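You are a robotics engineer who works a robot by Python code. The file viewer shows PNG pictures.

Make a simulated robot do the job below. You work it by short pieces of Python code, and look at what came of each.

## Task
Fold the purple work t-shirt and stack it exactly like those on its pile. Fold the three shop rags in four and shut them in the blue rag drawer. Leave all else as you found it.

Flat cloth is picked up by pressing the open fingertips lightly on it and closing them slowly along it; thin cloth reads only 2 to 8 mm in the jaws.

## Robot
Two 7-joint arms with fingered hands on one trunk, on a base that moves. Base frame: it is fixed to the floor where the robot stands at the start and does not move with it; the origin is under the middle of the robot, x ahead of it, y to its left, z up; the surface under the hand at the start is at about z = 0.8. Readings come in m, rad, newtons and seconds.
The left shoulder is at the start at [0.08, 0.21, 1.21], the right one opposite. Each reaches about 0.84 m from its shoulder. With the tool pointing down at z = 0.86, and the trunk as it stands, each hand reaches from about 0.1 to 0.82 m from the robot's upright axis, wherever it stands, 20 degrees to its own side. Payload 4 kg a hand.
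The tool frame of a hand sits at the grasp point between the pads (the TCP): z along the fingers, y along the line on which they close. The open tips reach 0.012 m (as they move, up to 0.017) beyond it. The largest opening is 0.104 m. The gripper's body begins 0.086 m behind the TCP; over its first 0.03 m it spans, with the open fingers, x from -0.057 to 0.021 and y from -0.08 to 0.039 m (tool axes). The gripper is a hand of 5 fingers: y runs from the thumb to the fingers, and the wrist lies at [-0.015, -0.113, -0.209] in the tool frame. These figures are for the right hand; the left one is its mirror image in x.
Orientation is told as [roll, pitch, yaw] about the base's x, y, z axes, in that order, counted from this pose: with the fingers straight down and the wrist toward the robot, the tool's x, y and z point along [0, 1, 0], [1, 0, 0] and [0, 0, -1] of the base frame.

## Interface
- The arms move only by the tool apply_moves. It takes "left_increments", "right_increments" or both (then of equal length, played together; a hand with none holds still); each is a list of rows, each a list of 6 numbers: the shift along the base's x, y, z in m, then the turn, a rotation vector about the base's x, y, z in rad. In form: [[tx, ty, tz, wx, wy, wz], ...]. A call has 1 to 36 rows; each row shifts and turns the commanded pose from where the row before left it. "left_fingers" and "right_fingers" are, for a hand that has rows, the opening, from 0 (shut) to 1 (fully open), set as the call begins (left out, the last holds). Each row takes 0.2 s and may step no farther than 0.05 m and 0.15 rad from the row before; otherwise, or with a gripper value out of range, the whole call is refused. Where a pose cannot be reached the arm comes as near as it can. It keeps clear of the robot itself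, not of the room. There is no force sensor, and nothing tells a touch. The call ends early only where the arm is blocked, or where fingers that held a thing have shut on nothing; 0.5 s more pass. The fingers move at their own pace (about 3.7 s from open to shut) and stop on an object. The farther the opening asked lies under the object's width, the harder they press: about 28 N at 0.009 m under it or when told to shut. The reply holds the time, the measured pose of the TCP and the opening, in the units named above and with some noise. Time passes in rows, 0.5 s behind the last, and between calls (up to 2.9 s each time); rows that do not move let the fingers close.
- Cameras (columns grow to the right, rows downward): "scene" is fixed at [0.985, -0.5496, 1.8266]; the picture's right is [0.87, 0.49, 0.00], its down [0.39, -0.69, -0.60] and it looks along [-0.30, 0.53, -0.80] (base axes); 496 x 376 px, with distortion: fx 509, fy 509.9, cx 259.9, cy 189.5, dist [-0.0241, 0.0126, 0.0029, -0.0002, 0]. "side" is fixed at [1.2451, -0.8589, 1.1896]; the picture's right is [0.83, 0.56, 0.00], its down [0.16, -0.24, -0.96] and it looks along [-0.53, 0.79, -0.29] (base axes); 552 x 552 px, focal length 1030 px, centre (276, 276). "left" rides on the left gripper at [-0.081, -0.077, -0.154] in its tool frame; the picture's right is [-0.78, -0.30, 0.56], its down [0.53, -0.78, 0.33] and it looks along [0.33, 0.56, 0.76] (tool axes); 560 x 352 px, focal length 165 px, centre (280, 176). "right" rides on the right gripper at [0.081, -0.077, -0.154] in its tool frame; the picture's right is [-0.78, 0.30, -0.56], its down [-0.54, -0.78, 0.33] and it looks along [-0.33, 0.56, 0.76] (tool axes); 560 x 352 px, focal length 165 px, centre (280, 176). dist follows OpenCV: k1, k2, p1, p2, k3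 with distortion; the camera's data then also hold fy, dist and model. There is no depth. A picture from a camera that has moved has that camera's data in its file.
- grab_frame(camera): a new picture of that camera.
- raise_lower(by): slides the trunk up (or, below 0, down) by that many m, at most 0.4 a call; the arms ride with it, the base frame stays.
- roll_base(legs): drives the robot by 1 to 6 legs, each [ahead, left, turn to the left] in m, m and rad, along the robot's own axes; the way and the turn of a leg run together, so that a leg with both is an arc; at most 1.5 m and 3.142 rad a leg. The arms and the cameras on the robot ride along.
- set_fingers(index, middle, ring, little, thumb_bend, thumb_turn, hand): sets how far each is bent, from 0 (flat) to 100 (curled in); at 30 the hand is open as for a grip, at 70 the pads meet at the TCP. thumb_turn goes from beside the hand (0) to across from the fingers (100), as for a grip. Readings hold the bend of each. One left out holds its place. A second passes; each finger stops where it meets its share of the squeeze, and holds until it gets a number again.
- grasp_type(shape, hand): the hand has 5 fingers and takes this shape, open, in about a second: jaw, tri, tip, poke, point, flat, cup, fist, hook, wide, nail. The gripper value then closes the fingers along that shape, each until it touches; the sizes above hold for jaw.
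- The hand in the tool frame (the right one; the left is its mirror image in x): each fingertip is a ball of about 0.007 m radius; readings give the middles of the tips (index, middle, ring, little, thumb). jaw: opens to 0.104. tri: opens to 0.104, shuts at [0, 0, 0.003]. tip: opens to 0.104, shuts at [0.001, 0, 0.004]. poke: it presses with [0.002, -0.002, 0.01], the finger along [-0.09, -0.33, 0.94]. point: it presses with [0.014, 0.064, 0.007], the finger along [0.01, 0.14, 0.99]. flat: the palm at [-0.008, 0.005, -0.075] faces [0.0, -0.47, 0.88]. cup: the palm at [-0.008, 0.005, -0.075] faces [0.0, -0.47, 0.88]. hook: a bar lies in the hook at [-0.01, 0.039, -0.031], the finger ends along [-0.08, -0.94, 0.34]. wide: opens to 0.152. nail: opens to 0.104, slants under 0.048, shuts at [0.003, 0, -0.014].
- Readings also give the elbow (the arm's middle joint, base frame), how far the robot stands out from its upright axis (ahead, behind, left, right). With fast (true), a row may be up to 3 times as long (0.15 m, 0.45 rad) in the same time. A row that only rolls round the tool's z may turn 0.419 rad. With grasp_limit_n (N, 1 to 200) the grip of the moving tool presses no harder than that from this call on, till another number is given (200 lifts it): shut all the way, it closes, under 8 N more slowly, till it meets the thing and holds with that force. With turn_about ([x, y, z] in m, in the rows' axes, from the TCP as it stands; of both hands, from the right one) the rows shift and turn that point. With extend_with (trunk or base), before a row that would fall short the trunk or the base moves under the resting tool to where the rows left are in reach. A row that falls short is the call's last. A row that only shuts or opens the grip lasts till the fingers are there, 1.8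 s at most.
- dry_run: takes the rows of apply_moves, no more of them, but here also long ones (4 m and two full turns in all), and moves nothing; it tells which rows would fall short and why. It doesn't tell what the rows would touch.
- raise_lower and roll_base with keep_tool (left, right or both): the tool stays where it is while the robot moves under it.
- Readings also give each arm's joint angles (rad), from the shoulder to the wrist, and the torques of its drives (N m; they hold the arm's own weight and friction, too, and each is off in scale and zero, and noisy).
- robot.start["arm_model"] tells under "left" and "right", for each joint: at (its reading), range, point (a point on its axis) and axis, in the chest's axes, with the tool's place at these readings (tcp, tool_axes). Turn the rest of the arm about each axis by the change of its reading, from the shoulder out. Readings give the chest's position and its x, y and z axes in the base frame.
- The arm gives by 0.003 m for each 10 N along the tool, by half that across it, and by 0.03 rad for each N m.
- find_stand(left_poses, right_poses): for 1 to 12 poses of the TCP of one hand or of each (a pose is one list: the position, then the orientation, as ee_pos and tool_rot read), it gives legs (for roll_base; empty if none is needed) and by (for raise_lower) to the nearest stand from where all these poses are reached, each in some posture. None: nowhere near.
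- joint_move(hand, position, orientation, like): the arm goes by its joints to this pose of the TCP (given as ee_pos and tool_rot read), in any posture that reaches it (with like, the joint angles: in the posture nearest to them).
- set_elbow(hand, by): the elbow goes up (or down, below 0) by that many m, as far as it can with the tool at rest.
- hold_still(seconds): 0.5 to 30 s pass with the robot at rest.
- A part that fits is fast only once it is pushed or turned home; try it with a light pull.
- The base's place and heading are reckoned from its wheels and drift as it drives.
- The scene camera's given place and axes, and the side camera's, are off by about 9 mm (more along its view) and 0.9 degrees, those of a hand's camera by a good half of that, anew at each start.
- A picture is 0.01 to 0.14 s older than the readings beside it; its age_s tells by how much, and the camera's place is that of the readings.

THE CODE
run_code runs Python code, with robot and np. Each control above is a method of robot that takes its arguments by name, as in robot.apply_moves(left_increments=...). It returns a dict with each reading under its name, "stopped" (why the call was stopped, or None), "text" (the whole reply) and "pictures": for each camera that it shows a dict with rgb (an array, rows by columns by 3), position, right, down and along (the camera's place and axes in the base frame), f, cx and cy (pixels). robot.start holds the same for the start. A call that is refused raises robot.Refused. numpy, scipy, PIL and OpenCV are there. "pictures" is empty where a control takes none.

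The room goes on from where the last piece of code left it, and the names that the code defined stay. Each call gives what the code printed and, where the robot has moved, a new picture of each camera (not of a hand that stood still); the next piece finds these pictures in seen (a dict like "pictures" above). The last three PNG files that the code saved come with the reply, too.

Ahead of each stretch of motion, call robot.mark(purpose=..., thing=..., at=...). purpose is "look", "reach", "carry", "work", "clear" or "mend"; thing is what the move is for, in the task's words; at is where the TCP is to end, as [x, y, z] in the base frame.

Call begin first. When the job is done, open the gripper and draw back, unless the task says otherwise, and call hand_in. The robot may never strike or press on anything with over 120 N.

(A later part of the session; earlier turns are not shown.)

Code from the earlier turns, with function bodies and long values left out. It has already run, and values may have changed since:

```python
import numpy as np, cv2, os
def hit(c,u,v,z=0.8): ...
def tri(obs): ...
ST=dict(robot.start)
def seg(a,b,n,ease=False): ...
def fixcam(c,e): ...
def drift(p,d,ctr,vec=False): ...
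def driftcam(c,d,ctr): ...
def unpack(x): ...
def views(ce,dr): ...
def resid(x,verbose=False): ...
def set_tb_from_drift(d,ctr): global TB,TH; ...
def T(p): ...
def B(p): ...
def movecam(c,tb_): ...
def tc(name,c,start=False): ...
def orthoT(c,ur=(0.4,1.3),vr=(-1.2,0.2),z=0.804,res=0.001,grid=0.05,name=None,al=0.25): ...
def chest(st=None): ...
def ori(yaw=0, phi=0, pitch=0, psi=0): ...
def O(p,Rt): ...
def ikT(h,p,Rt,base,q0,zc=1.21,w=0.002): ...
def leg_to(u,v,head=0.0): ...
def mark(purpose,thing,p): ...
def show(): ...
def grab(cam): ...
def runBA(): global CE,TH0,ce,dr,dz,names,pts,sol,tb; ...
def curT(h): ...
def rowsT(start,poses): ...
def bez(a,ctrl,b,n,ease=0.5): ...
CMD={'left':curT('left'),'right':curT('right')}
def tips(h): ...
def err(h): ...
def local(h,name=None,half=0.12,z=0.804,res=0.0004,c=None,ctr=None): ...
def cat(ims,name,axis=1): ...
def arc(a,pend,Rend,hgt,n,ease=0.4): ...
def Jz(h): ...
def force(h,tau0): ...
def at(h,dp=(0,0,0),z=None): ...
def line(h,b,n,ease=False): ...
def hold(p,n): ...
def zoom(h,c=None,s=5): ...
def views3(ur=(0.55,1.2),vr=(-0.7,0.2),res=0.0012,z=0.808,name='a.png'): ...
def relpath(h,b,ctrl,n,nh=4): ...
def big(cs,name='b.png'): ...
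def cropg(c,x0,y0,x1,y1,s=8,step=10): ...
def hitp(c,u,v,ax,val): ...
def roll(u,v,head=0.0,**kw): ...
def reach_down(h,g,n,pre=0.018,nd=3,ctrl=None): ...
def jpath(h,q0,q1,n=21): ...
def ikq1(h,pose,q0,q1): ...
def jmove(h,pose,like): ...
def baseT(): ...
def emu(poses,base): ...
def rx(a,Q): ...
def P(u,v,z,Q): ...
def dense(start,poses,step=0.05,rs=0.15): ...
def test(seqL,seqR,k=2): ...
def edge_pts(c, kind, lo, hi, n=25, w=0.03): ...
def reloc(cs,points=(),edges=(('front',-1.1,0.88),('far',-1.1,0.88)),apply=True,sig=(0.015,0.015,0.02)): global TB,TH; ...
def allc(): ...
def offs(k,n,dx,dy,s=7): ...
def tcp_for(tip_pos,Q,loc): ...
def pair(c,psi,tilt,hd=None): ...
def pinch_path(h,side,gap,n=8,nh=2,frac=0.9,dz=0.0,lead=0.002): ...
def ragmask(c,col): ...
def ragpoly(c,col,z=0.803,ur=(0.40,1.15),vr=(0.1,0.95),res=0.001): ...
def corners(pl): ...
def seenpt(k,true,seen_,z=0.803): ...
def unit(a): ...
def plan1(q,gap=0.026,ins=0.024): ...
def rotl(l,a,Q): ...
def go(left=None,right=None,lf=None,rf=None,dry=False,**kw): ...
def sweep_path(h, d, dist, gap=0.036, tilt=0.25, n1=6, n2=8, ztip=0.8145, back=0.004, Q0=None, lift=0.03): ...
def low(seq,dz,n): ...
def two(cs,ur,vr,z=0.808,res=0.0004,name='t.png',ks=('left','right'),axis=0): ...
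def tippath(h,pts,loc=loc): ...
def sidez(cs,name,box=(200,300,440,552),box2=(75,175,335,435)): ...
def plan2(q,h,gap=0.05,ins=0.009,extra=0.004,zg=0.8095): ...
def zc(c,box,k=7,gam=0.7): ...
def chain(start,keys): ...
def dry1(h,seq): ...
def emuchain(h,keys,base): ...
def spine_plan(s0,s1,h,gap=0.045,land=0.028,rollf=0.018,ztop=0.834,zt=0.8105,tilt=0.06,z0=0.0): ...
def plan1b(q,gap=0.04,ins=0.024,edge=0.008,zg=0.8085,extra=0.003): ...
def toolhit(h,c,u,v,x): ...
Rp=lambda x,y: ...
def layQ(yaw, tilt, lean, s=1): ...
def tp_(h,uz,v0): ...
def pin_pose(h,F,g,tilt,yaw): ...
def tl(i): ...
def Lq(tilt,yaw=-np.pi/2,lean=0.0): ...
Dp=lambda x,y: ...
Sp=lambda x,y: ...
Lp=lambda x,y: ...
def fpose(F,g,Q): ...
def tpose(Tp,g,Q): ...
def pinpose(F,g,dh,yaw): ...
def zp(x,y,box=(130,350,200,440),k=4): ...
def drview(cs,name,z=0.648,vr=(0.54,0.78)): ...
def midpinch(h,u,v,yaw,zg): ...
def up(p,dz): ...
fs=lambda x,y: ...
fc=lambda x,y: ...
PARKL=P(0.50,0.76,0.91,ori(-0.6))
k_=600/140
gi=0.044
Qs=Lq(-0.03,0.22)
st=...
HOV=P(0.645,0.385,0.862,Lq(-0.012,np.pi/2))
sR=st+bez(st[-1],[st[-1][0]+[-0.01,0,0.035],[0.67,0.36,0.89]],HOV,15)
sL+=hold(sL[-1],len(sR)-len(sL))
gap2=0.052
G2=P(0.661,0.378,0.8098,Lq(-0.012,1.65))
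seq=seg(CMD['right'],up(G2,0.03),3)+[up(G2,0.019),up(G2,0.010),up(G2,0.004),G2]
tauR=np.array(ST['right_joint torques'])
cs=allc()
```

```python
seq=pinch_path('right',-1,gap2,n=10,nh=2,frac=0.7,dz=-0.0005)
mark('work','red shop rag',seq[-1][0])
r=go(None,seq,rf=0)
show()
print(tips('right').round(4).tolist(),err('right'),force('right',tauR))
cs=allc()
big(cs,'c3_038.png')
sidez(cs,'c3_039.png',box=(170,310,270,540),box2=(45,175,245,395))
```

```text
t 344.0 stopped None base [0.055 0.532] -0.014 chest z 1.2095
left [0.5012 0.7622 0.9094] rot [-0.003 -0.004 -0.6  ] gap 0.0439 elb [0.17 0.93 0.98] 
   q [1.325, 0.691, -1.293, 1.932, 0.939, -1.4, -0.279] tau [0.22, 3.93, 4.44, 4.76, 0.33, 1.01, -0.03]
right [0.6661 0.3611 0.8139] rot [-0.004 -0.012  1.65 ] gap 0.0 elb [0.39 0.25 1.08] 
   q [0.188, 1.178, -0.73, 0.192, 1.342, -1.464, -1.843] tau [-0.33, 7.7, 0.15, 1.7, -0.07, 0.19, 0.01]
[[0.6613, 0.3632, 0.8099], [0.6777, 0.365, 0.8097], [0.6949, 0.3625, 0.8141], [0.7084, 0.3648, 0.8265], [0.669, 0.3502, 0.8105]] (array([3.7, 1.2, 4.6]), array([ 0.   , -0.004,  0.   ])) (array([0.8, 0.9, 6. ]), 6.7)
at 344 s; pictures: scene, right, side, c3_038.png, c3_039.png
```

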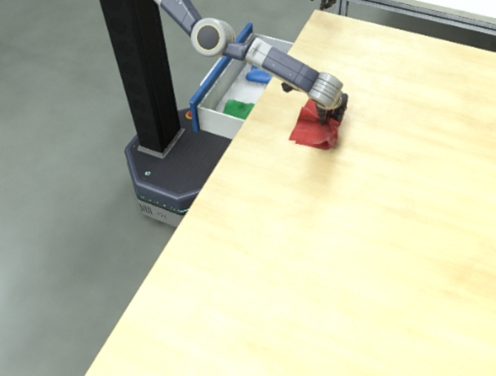

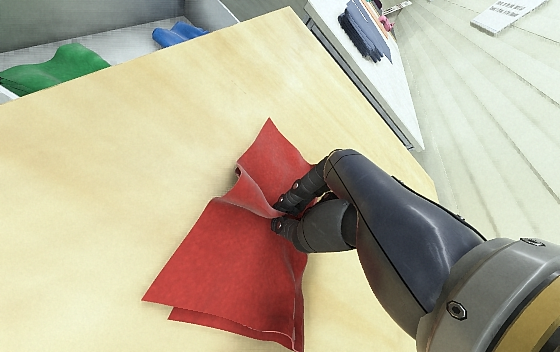

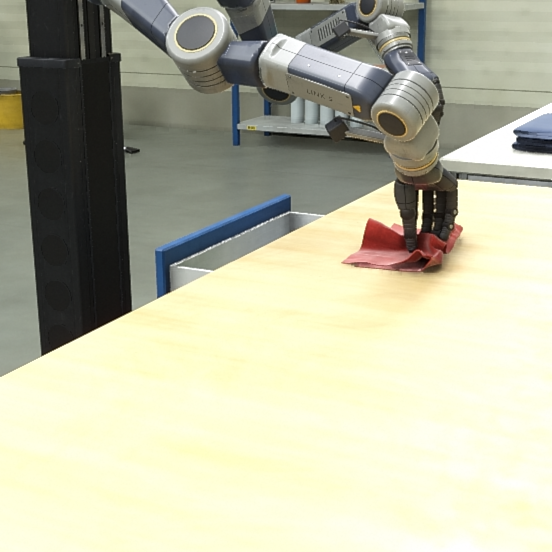

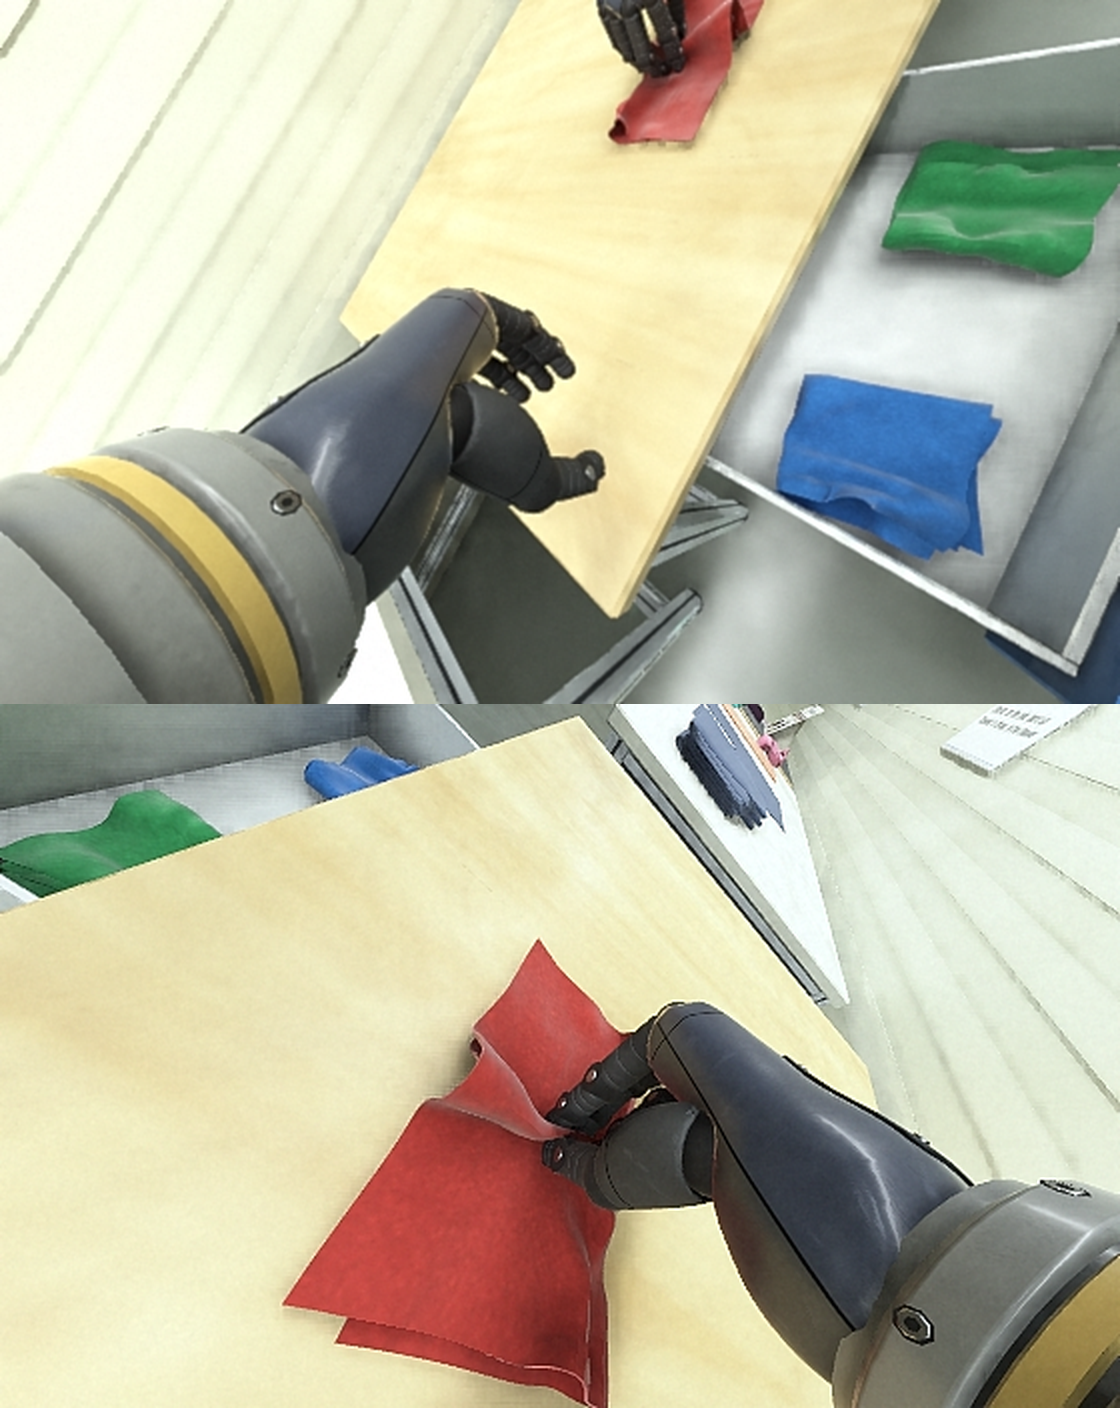

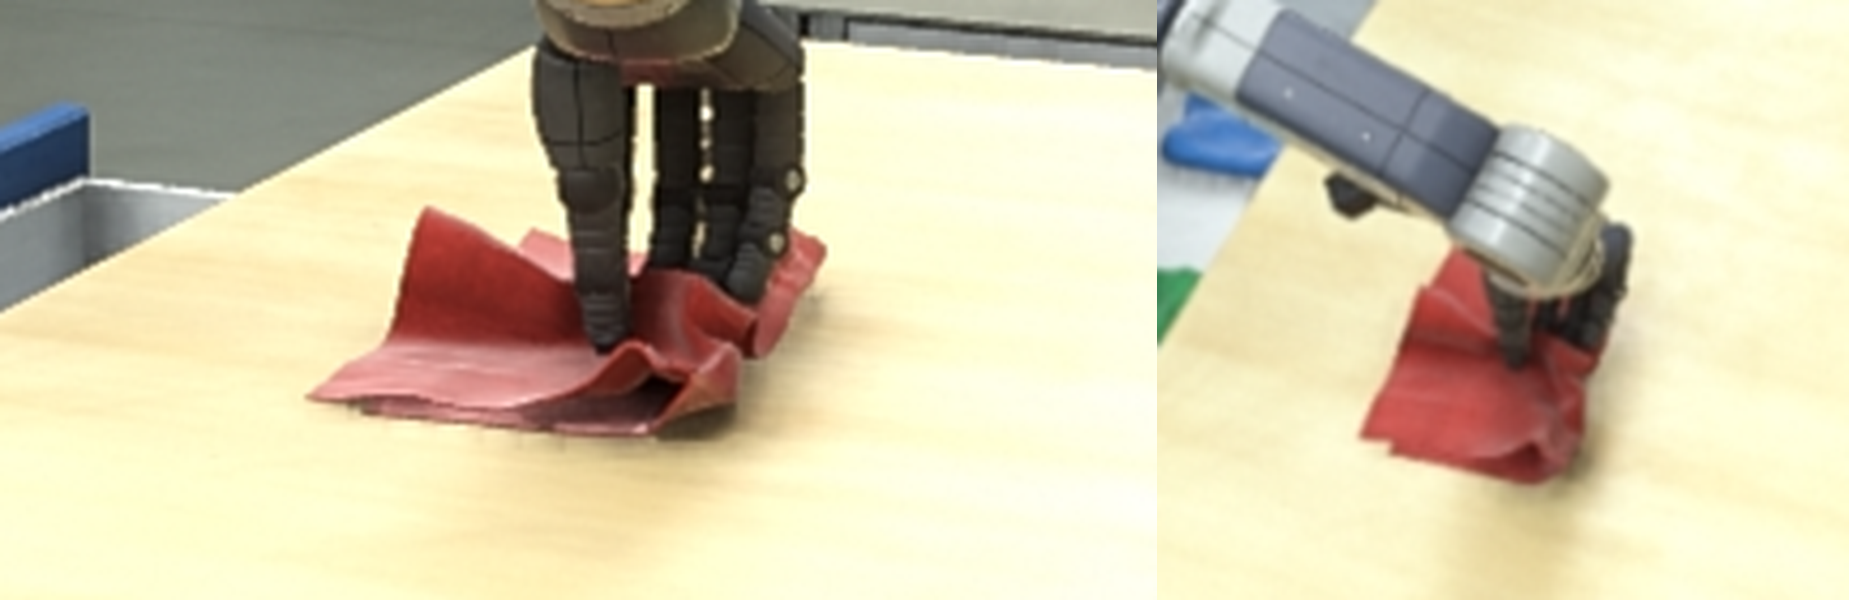

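```python
p,Q=CMD['right']
e=P(0.575,0.40,0.958,Lq(0.0,1.65))
seq=bez(CMD['right'],[p+[-0.012,0,0.06],[0.62,0.375,0.94]],e,12,ease=0.7)
print(dry1('right',seq))
mark('work','red shop rag',e[0])
r=go(None,seq)
show()
cs=allc()
big(cs,'c3_040.png'); sidez(cs,'c3_041.png',box=(100,300,250,500),box2=(15,165,215,385))
```

```text
every row is in reach
t 346.7 stopped None base [0.055 0.532] -0.014 chest z 1.2097
left [0.5016 0.7619 0.9093] rot [-0.003 -0.002 -0.6  ] gap 0.0439 elb [0.17 0.93 0.98] 
   q [1.326, 0.691, -1.293, 1.934, 0.939, -1.4, -0.279] tau [0.15, 3.88, 4.53, 4.5, 0.34, 1.03, -0.06]
right [0.5763 0.4003 0.9579] rot [0.    0.002 1.648] gap 0.0 elb [0.34 0.19 1.04] 
   q [0.476, 1.019, -0.787, 1.213, 1.346, -1.745, -1.155] tau [-0.09, 8.67, 4.29, 3.1, 0.58, 0.35, 0.08]
at 347 s; pictures: scene, right, side, c3_040.png, c3_041.png
```

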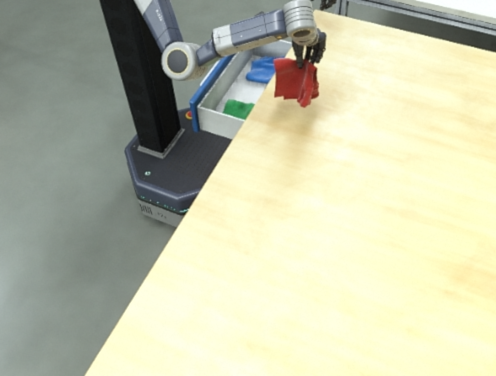

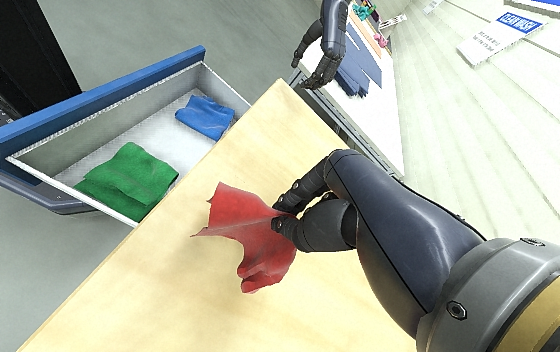

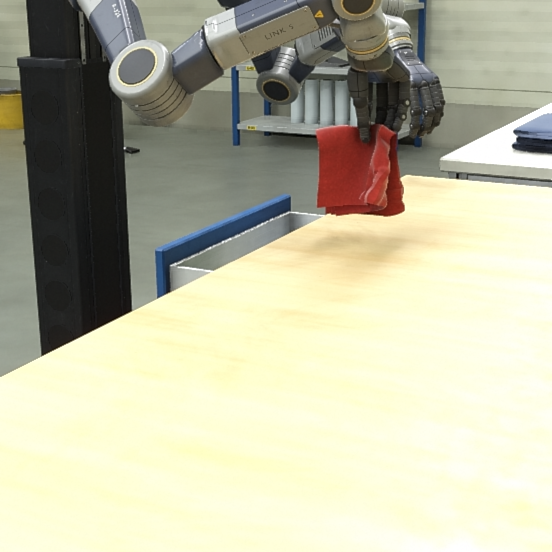

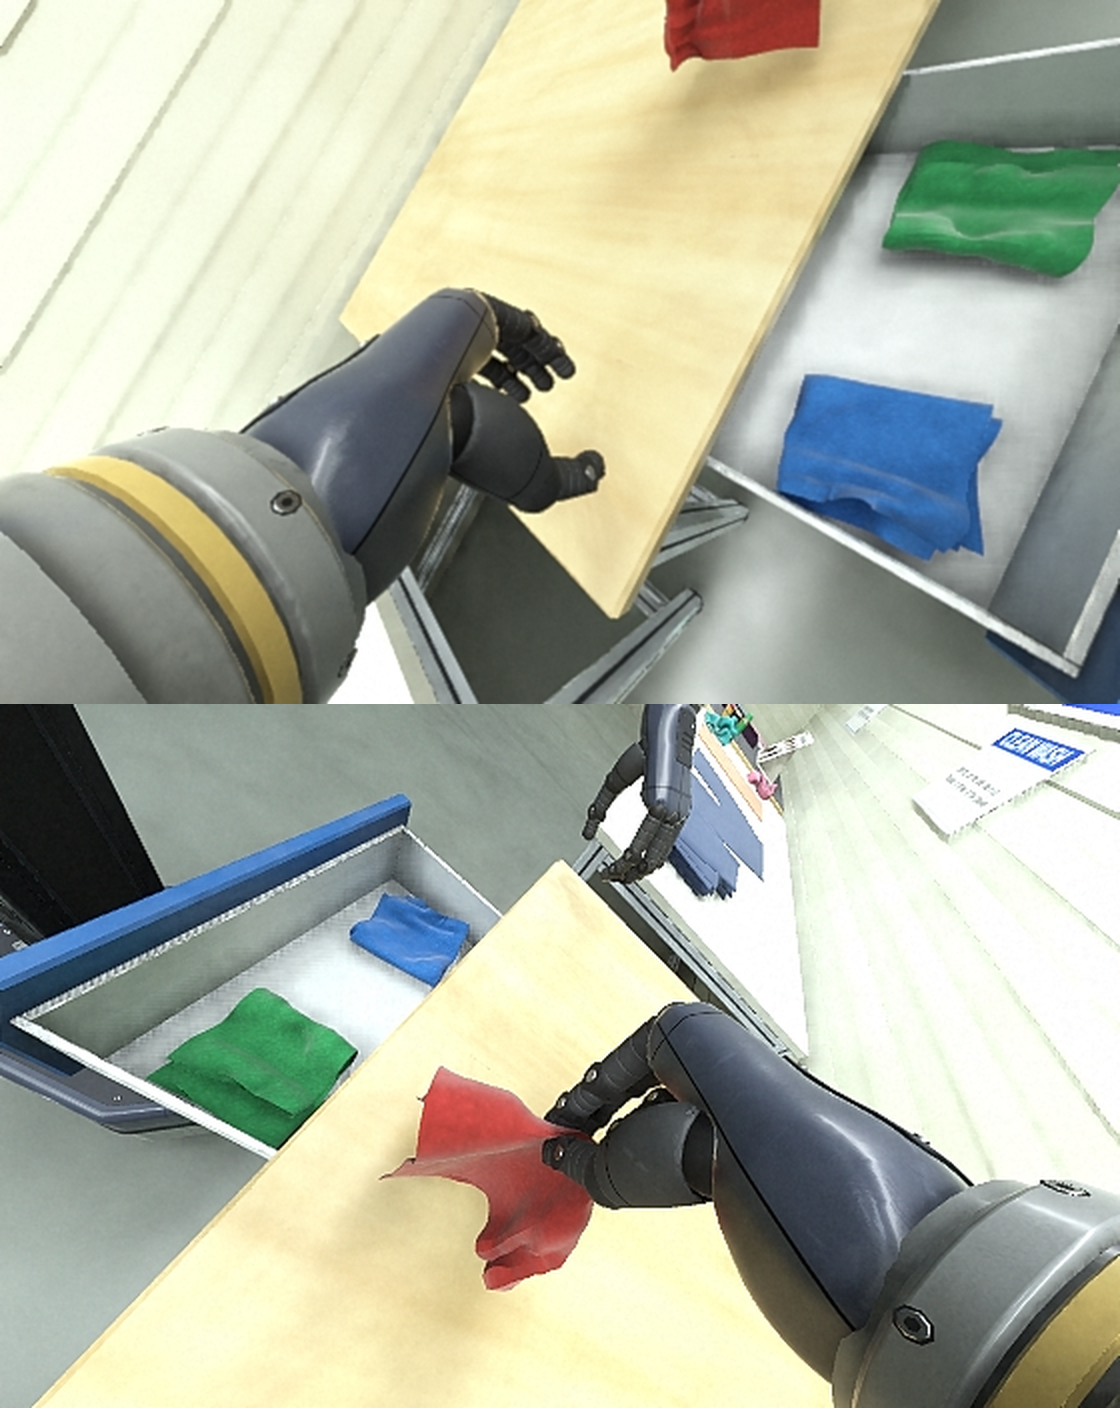

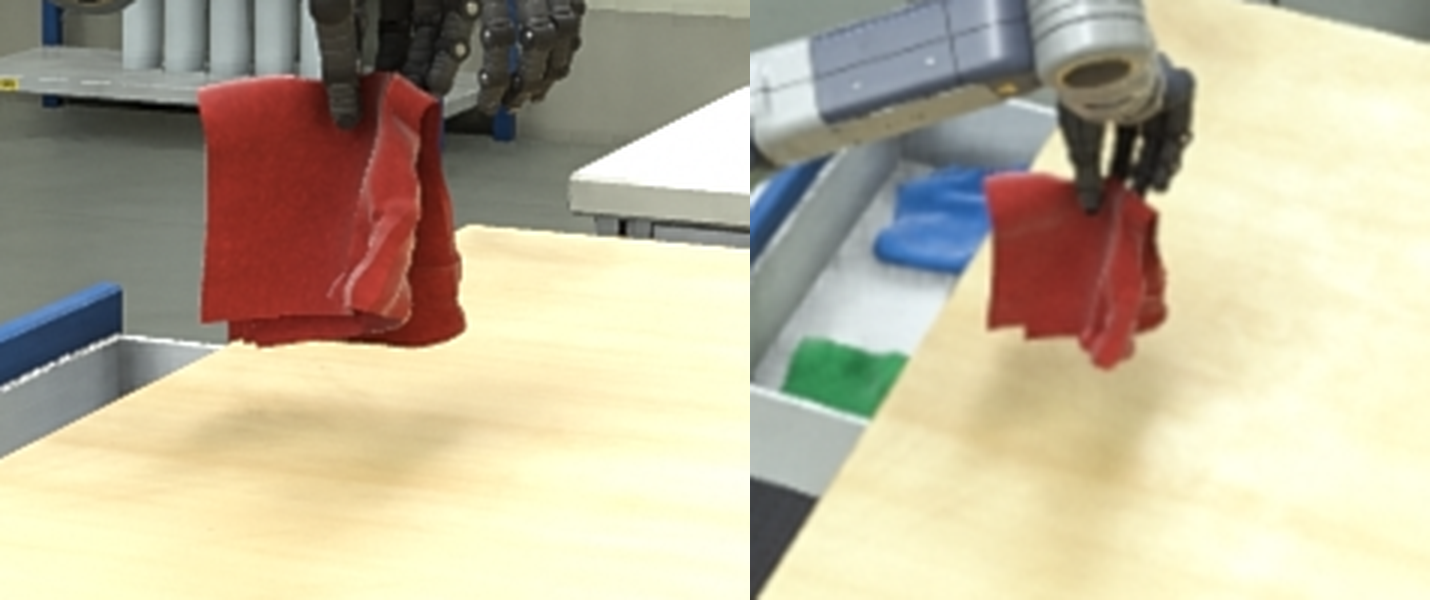

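```python
R_,L_,S_,C_=cs['right'],cs['left'],cs['side'],cs['scene']
print('fingerNear',tri([(R_,221,181.5),(L_,409,23)]))
print('fingerTube',tri([(S_,403,212),(L_,337.5,35)]))
print('thumbNear',tri([(R_,190,237),(S_,317.3,207)]))
print('thumbTube',tri([(R_,247.5,292),(C_,215+(1105-750)/4,15+368/4)]))
print('spineNear',tri([(S_,316.5,129.5),(C_,215+(986-750)/4,15+178/4)]))
cat([orthoT(L_,(0.25,0.48),(0.32,0.78),z=0.655,res=0.0005,grid=0.02),orthoT(R_,(0.25,0.48),(0.32,0.78),z=0.655,res=0.0005,grid=0.02)],'c3_042.png',0)
print(L_['position'],R_['position'])
```

```text
fingerNear (array([0.50460812, 0.43752745, 0.84796921]), [array([-3.1, -1.1]), array([-4.2,  1. ])])
fingerTube (array([0.62587764, 0.41840279, 0.84199116]), [array([ 0.9, -0.3]), array([ 0.7, -0.1])])
thumbNear (array([0.51925524, 0.34895635, 0.85332829]), [array([-1.1, -0. ]), array([ 0.9, -0.1])])
thumbTube (array([0.6155304 , 0.32351628, 0.87394823]), [array([-1.3,  0.4]), array([ 0.5, -0.3])])
spineNear (array([0.50402347, 0.37531622, 0.9616494 ]), [array([ 0.1, -0. ]), array([-0.,  0.])])
[0.39668694 0.73899185 1.06584664] [0.50025185 0.32526069 1.10660837]
at 347 s; pictures: c3_042.png
```

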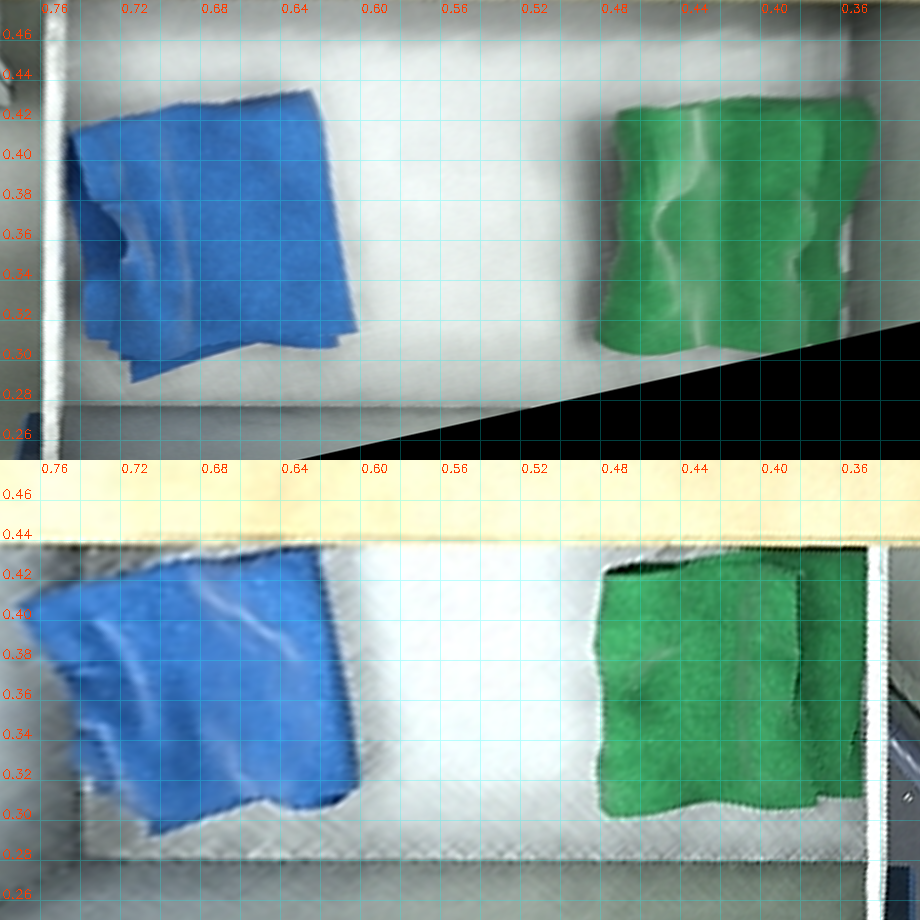

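```python
PRE=P(0.373,0.497,0.795,layQ(1.62,0.55,0))
seq=bez(CMD['right'],[[0.45,0.44,0.975],[0.365,0.48,0.98],[0.37,0.49,0.90]],PRE,17,ease=0.6)
print([np.round(p[0],3).tolist() for p in seq])
fin=[P(0.373,0.55,0.74,layQ(1.62,0.55,0)),P(0.373,0.61,0.668,layQ(1.62,0.35,0))]
print(dry1('right',seq+fin))
q=np.array(ST['right_joints'] if 'right_joints' in ST else ST['right_joint angles'])
for p in seq[::3]+[PRE]+fin:
    q,e,el,wr=ikT('right',p[0],p[1],baseT(),q); print(p[0].round(3),q.round(2),np.round(e,4),el.round(2),wr.round(2))
```

```text
[[0.565, 0.403, 0.959], [0.552, 0.408, 0.961], [0.535, 0.413, 0.963], [0.516, 0.42, 0.965], [0.494, 0.428, 0.966], [0.471, 0.437, 0.967], [0.447, 0.447, 0.965], [0.424, 0.457, 0.959], [0.402, 0.468, 0.947], [0.386, 0.477, 0.927], [0.378, 0.484, 0.904], [0.374, 0.489, 0.88], [0.372, 0.492, 0.858], [0.372, 0.494, 0.837], [0.372, 0.495, 0.82], [0.373, 0.496, 0.805], [0.373, 0.497, 0.795]]
every row is in reach
[0.565 0.403 0.959] [ 0.48  1.   -0.8   1.27  1.33 -1.75 -1.11] 0.0 [0.34 0.19 1.04] [0.59 0.29 1.17]
[0.516 0.42  0.965] [ 0.51  0.93 -0.85  1.52  1.28 -1.81 -0.92] 0.0 [0.33 0.19 1.02] [0.54 0.33 1.18]
[0.447 0.447 0.965] [ 0.49  0.87 -0.94  1.79  1.2  -1.88 -0.67] 0.0 [0.32 0.2  1.01] [0.47 0.38 1.19]
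[0.386 0.477 0.927] [ 0.42  0.75 -1.11  1.95  1.01 -1.89 -0.47] 0.0 [0.31 0.22 0.99] [0.41 0.44 1.16]
[0.372 0.492 0.858] [ 0.41  0.65 -1.32  1.86  0.8  -1.79 -0.46] 0.0 [0.29 0.23 0.97] [0.39 0.48 1.1 ]
[0.373 0.496 0.805] [ 0.37  0.61 -1.41  1.72  0.69 -1.7  -0.46] 0.0 [0.28 0.24 0.96] [0.39 0.51 1.04]
[0.373 0.497 0.795] [ 0.36  0.6  -1.42  1.69  0.68 -1.68 -0.46] 0.0 [0.28 0.24 0.96] [0.39 0.51 1.03]
[0.373 0.55  0.74 ] [ 0.12  0.61 -1.38  1.43  0.66 -1.49 -0.41] 0.0 [0.3  0.28 0.96] [0.39 0.56 0.98]
[0.373 0.61  0.668] [-0.01  0.54 -1.33  1.17  0.7  -1.1  -0.51] 0.0 [0.28 0.3  0.95] [0.39 0.58 0.9 ]
at 348 s; pictures: scene, side
```

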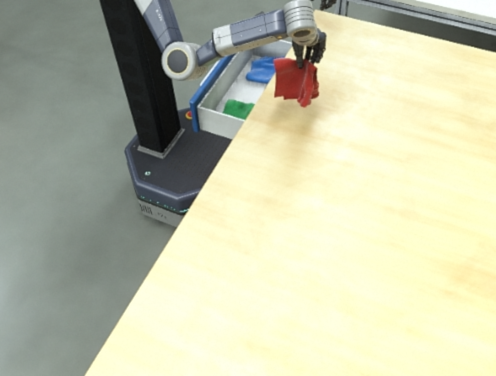

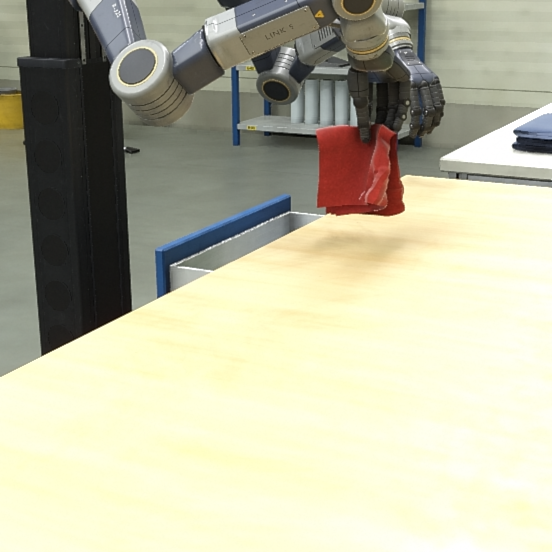

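```python
mark('carry','red shop rag',PRE[0])
r=go(None,seq)
show()
cs=allc()
big(cs,'c3_043.png')
cat([zc(cs['left'],(0,200,380,560),4,0.8),zc(cs['scene'],(30,130,200,300),8,0.8)],'c3_044.png',1)
```

```text
t 352.0 stopped None base [0.055 0.532] -0.014 chest z 1.2094
left [0.5017 0.7623 0.9091] rot [-0.003 -0.002 -0.6  ] gap 0.0439 elb [0.17 0.93 0.98] 
   q [1.325, 0.691, -1.293, 1.932, 0.939, -1.4, -0.279] tau [-0.11, 4.35, 4.41, 4.85, 0.36, 1.03, -0.06]
right [0.3738 0.4981 0.7947] rot [0.033 0.551 1.634] gap 0.0 elb [0.32 0.22 1.  ] 
   q [0.379, 0.778, -1.581, 1.688, 0.838, -1.566, -0.346] tau [0.19, 5.18, 4.11, 3.95, 0.0, 0.14, 0.1]
at 352 s; pictures: scene, right, side, c3_043.png, c3_044.png
```

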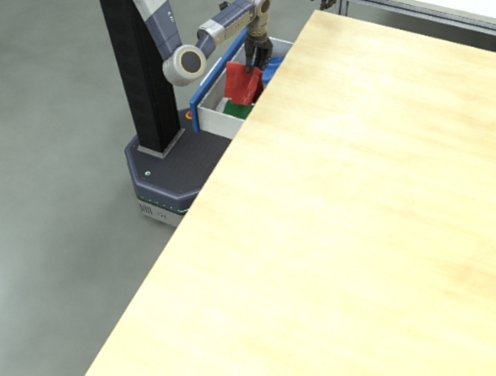

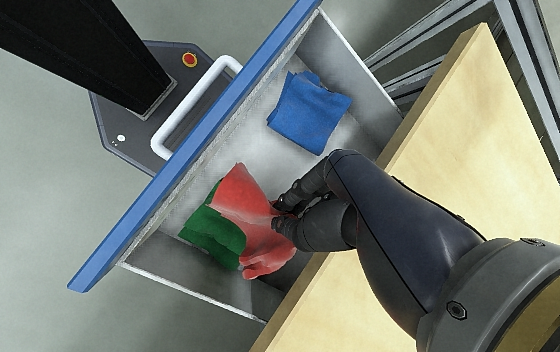

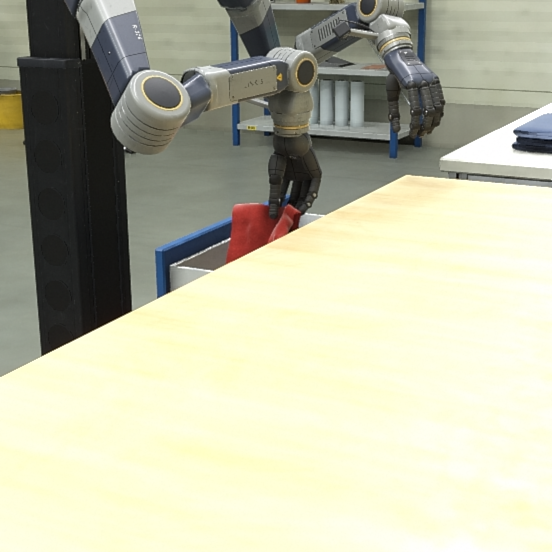

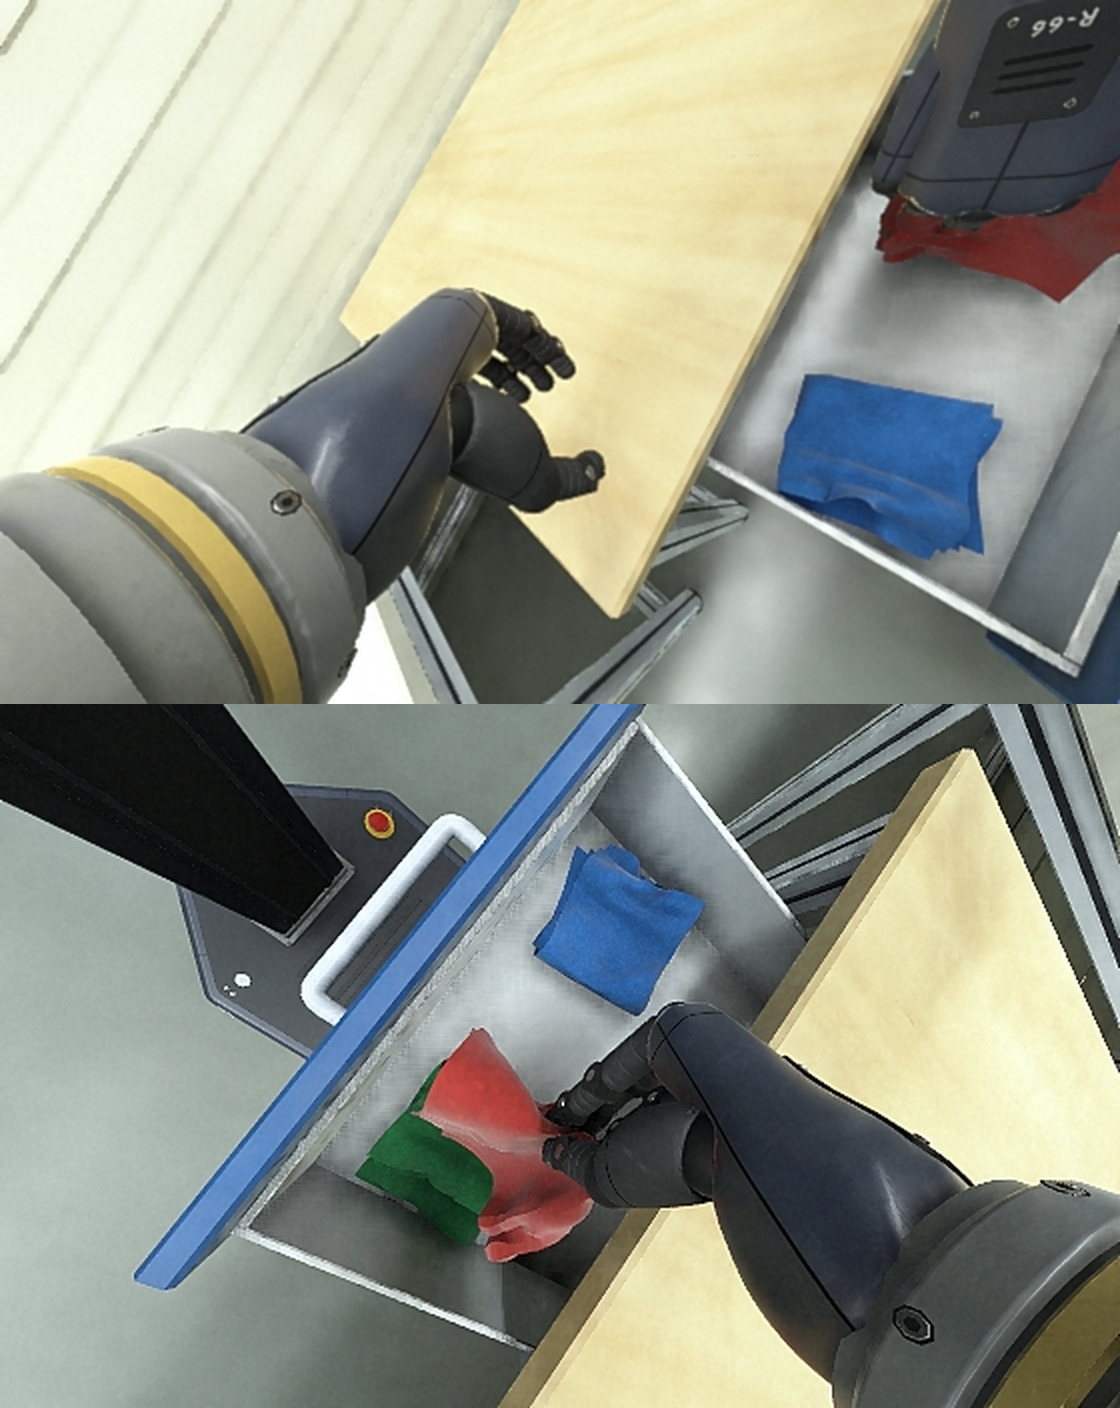

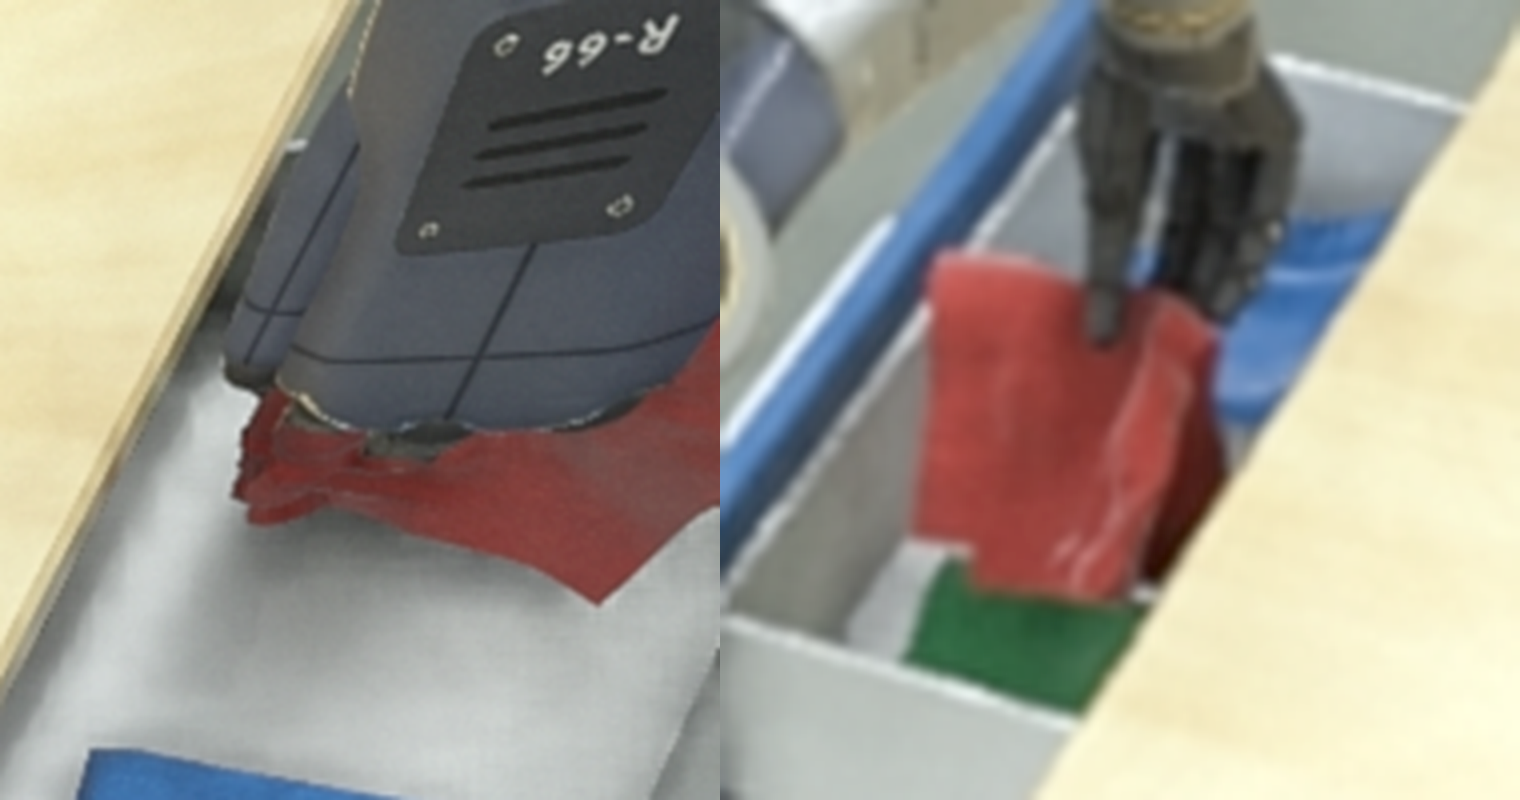

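```python
R_,L_,S_,C_=cs['right'],cs['left'],cs['side'],cs['scene']
print('fingerNear',tri([(R_,239,162),(L_,380+598/4,605/4)]))
for z in(0.665,0.675,0.685): print('fingerTube',hit(L_,380+250/4,522/4,z).round(3))
print('thumbTube',tri([(R_,248,279),(C_,200+(1110-720)/8,30+600/8)]))
print('spineNear',tri([(S_,234,205),(C_,200+(932-720)/8,30+258/8)]))
print('thumbNear', tri([(R_,208,204),(C_,200+(913-720)/8,30+538/8)]))
cat([zc(R_,(140,300,170,330),6,0.8)],'c3_045.png',1)
```

```text
fingerNear (array([0.31174852, 0.51769368, 0.67814206]), [array([-0.2, -0.4]), array([-0.7, -0.3])])
fingerTube [0.417 0.493 0.665]
fingerTube [0.416 0.499 0.675]
fingerTube [0.416 0.505 0.685]
thumbTube (array([0.41319293, 0.39416165, 0.7465682 ]), [array([ 0.7, -0. ]), array([-0.3,  0.1])])
spineNear (array([0.29574372, 0.4906086 , 0.8051623 ]), [array([-0.1,  0. ]), array([ 0.1, -0. ])])
thumbNear (array([0.30848491, 0.43932332, 0.70463243]), [array([-2.6, -0.2]), array([1.1, 0. ])])
at 352 s; pictures: c3_045.png
```

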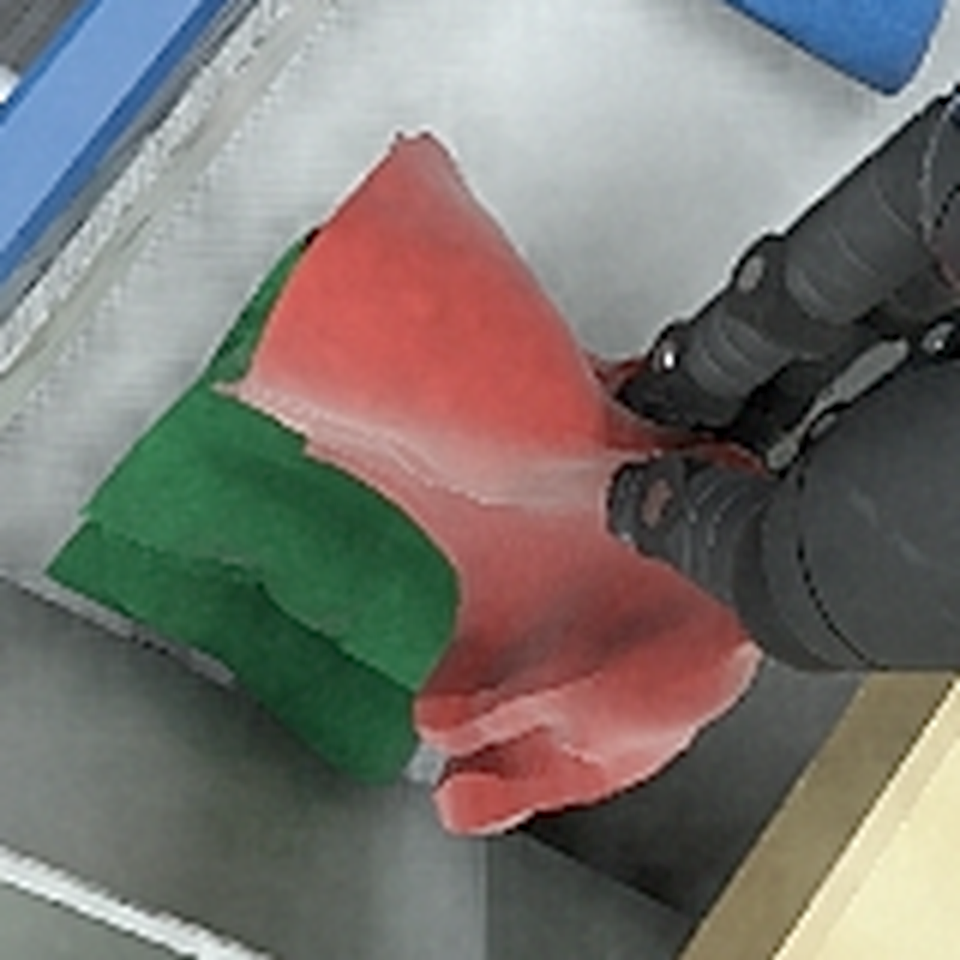

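```python
vz=[(0.499,0.783),(0.504,0.772),(0.514,0.765),(0.527,0.7605),(0.541,0.756),(0.555,0.749),(0.569,0.739)]
tl=[0.59,0.63,0.66,0.68,0.68,0.66,0.62]
seq=[P(0.374,v,z,layQ(1.62,t,0)) for (v,z),t in zip(vz,tl)]
print(dry1('right',seq))
mark('carry','red shop rag',[0.374,0.605,0.67])
r=go(None,seq)
cs=allc()
cat([zc(cs['right'],(100,300,160,360),4,0.8),zc(cs['left'],(0,200,380,560),4,0.8)],'c3_046.png',1)
cat([zc(cs['scene'],(30,130,200,300),8,0.8)],'c3_047.png',1)
```

```text
every row is in reach
at 355 s; pictures: scene, right, side, c3_046.png, c3_047.png
```

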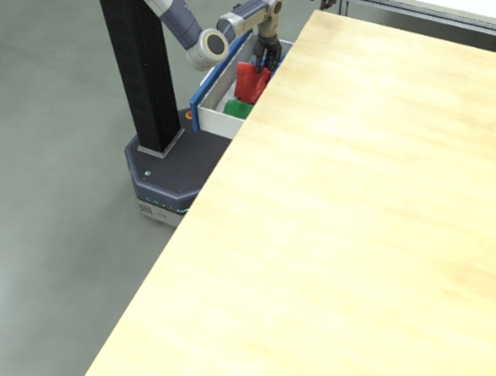

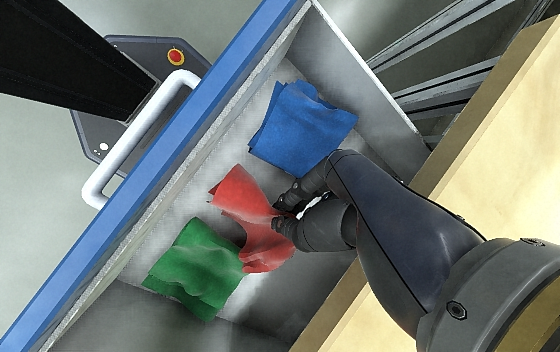

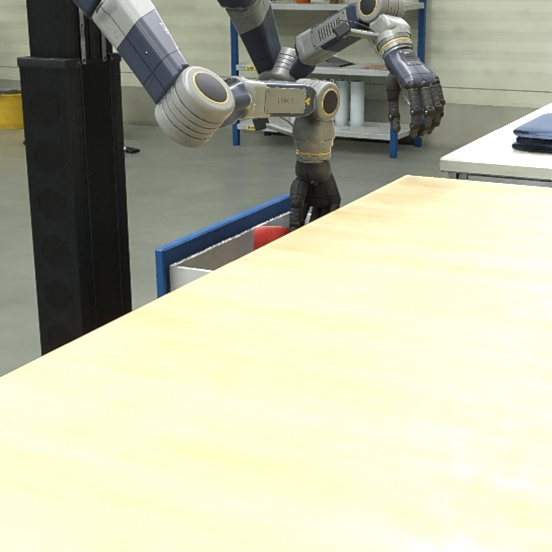

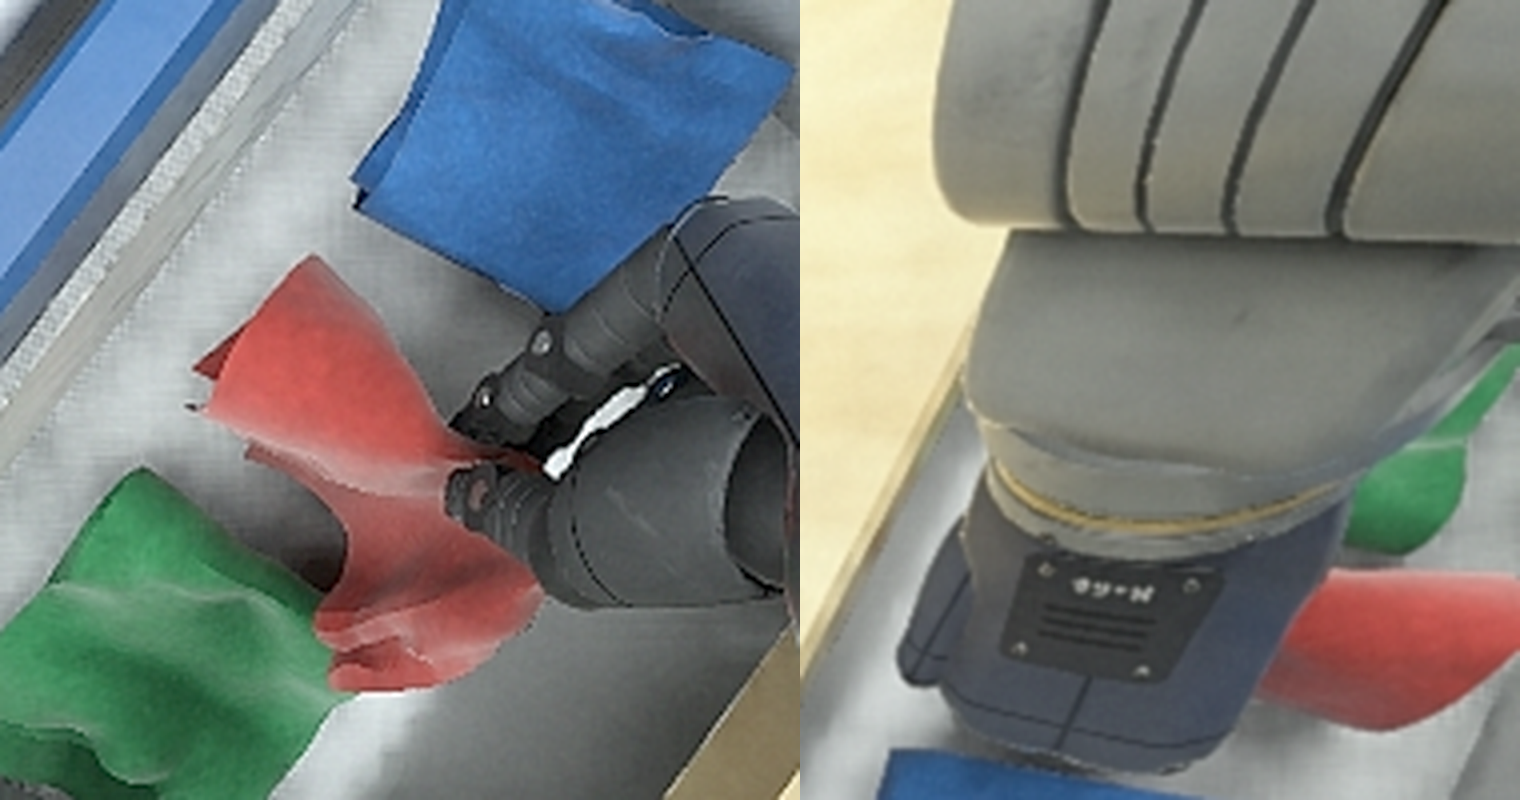

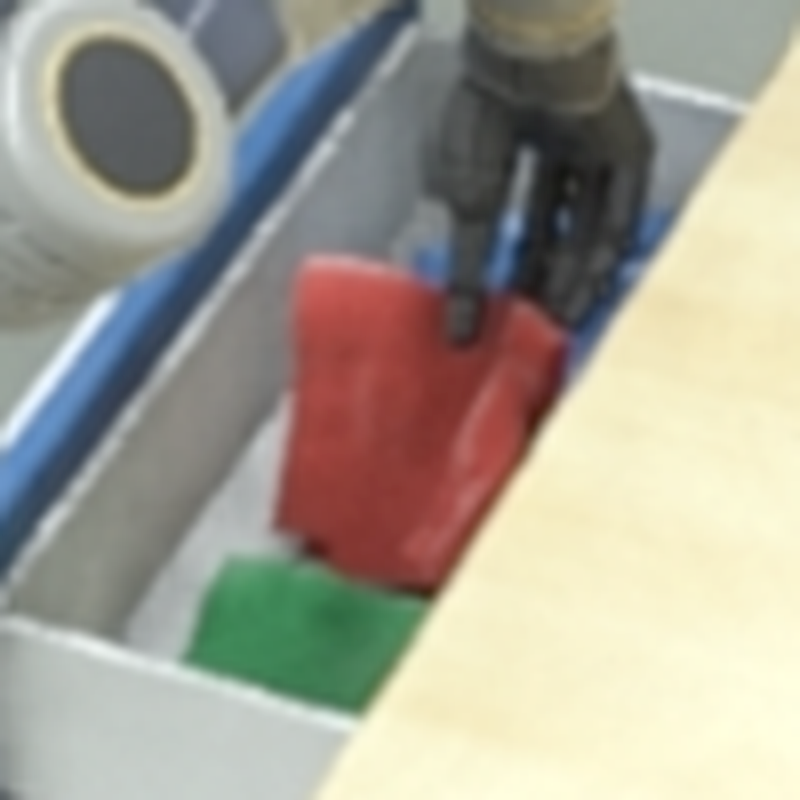

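```python
R_=cs['right']
print('corner',hit(R_,160+195/4,100+368/4,0.643).round(3),'dark',hit(R_,160+320/4,100+560/4,0.643).round(3), 'bulge',tri([(R_,160+313/4,100+255/4),(cs['left'],380+(1385-800)/4,730/4)]))
vz=[(0.583,0.726),(0.596,0.711),(0.607,0.697),(0.614,0.686),(0.616,0.678)]
tl=[0.58,0.54,0.49,0.44,0.40]
seq=[P(0.374,v,z,layQ(1.62,t,0)) for (v,z),t in zip(vz,tl)]
print(dry1('right',seq))
r=go(None,seq)
print(tips('right').round(4).tolist(),err('right'))
cs=allc()
def drviewR(cs,name,z=0.652,vr=(0.42,0.70)):
    im=orthoT(cs['right'],(0.26,0.46),vr,z=z,res=0.0003,grid=0.02); im=(255*(im/255.)**0.8).astype(np.uint8)
    for t in tips('right'): cv2.circle(im,(int((vr[1]-t[1])/0.0003),int((0.46-t[0])/0.0003)),int(0.007/0.0003),(255,255,0),1)
    cat([im,zc(cs['scene'],(40,120,210,290),8,0.8)],name,1)
drviewR(cs,'c3_048.png')
cat([zc(cs['right'],(100,320,140,360),4,0.8),zc(cs['left'],(40,240,380,560),4,0.8)],'c3_049.png',1)
```

```text
corner [0.304 0.519 0.643] dark [0.39  0.479 0.643] bulge (array([0.30990074, 0.58373451, 0.71266081]), [array([0.1, 0.5]), array([0.4, 0.4])])
every row is in reach
[[0.37, 0.6183, 0.672], [0.3869, 0.6174, 0.6723], [0.404, 0.6163, 0.6775], [0.4176, 0.623, 0.6881], [0.3756, 0.6048, 0.678]] (array([ 1.2, -0.2, -0.4]), array([-0.005, -0.002, -0.001]))
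at 357 s; pictures: scene, right, side, c3_048.png, c3_049.png
```

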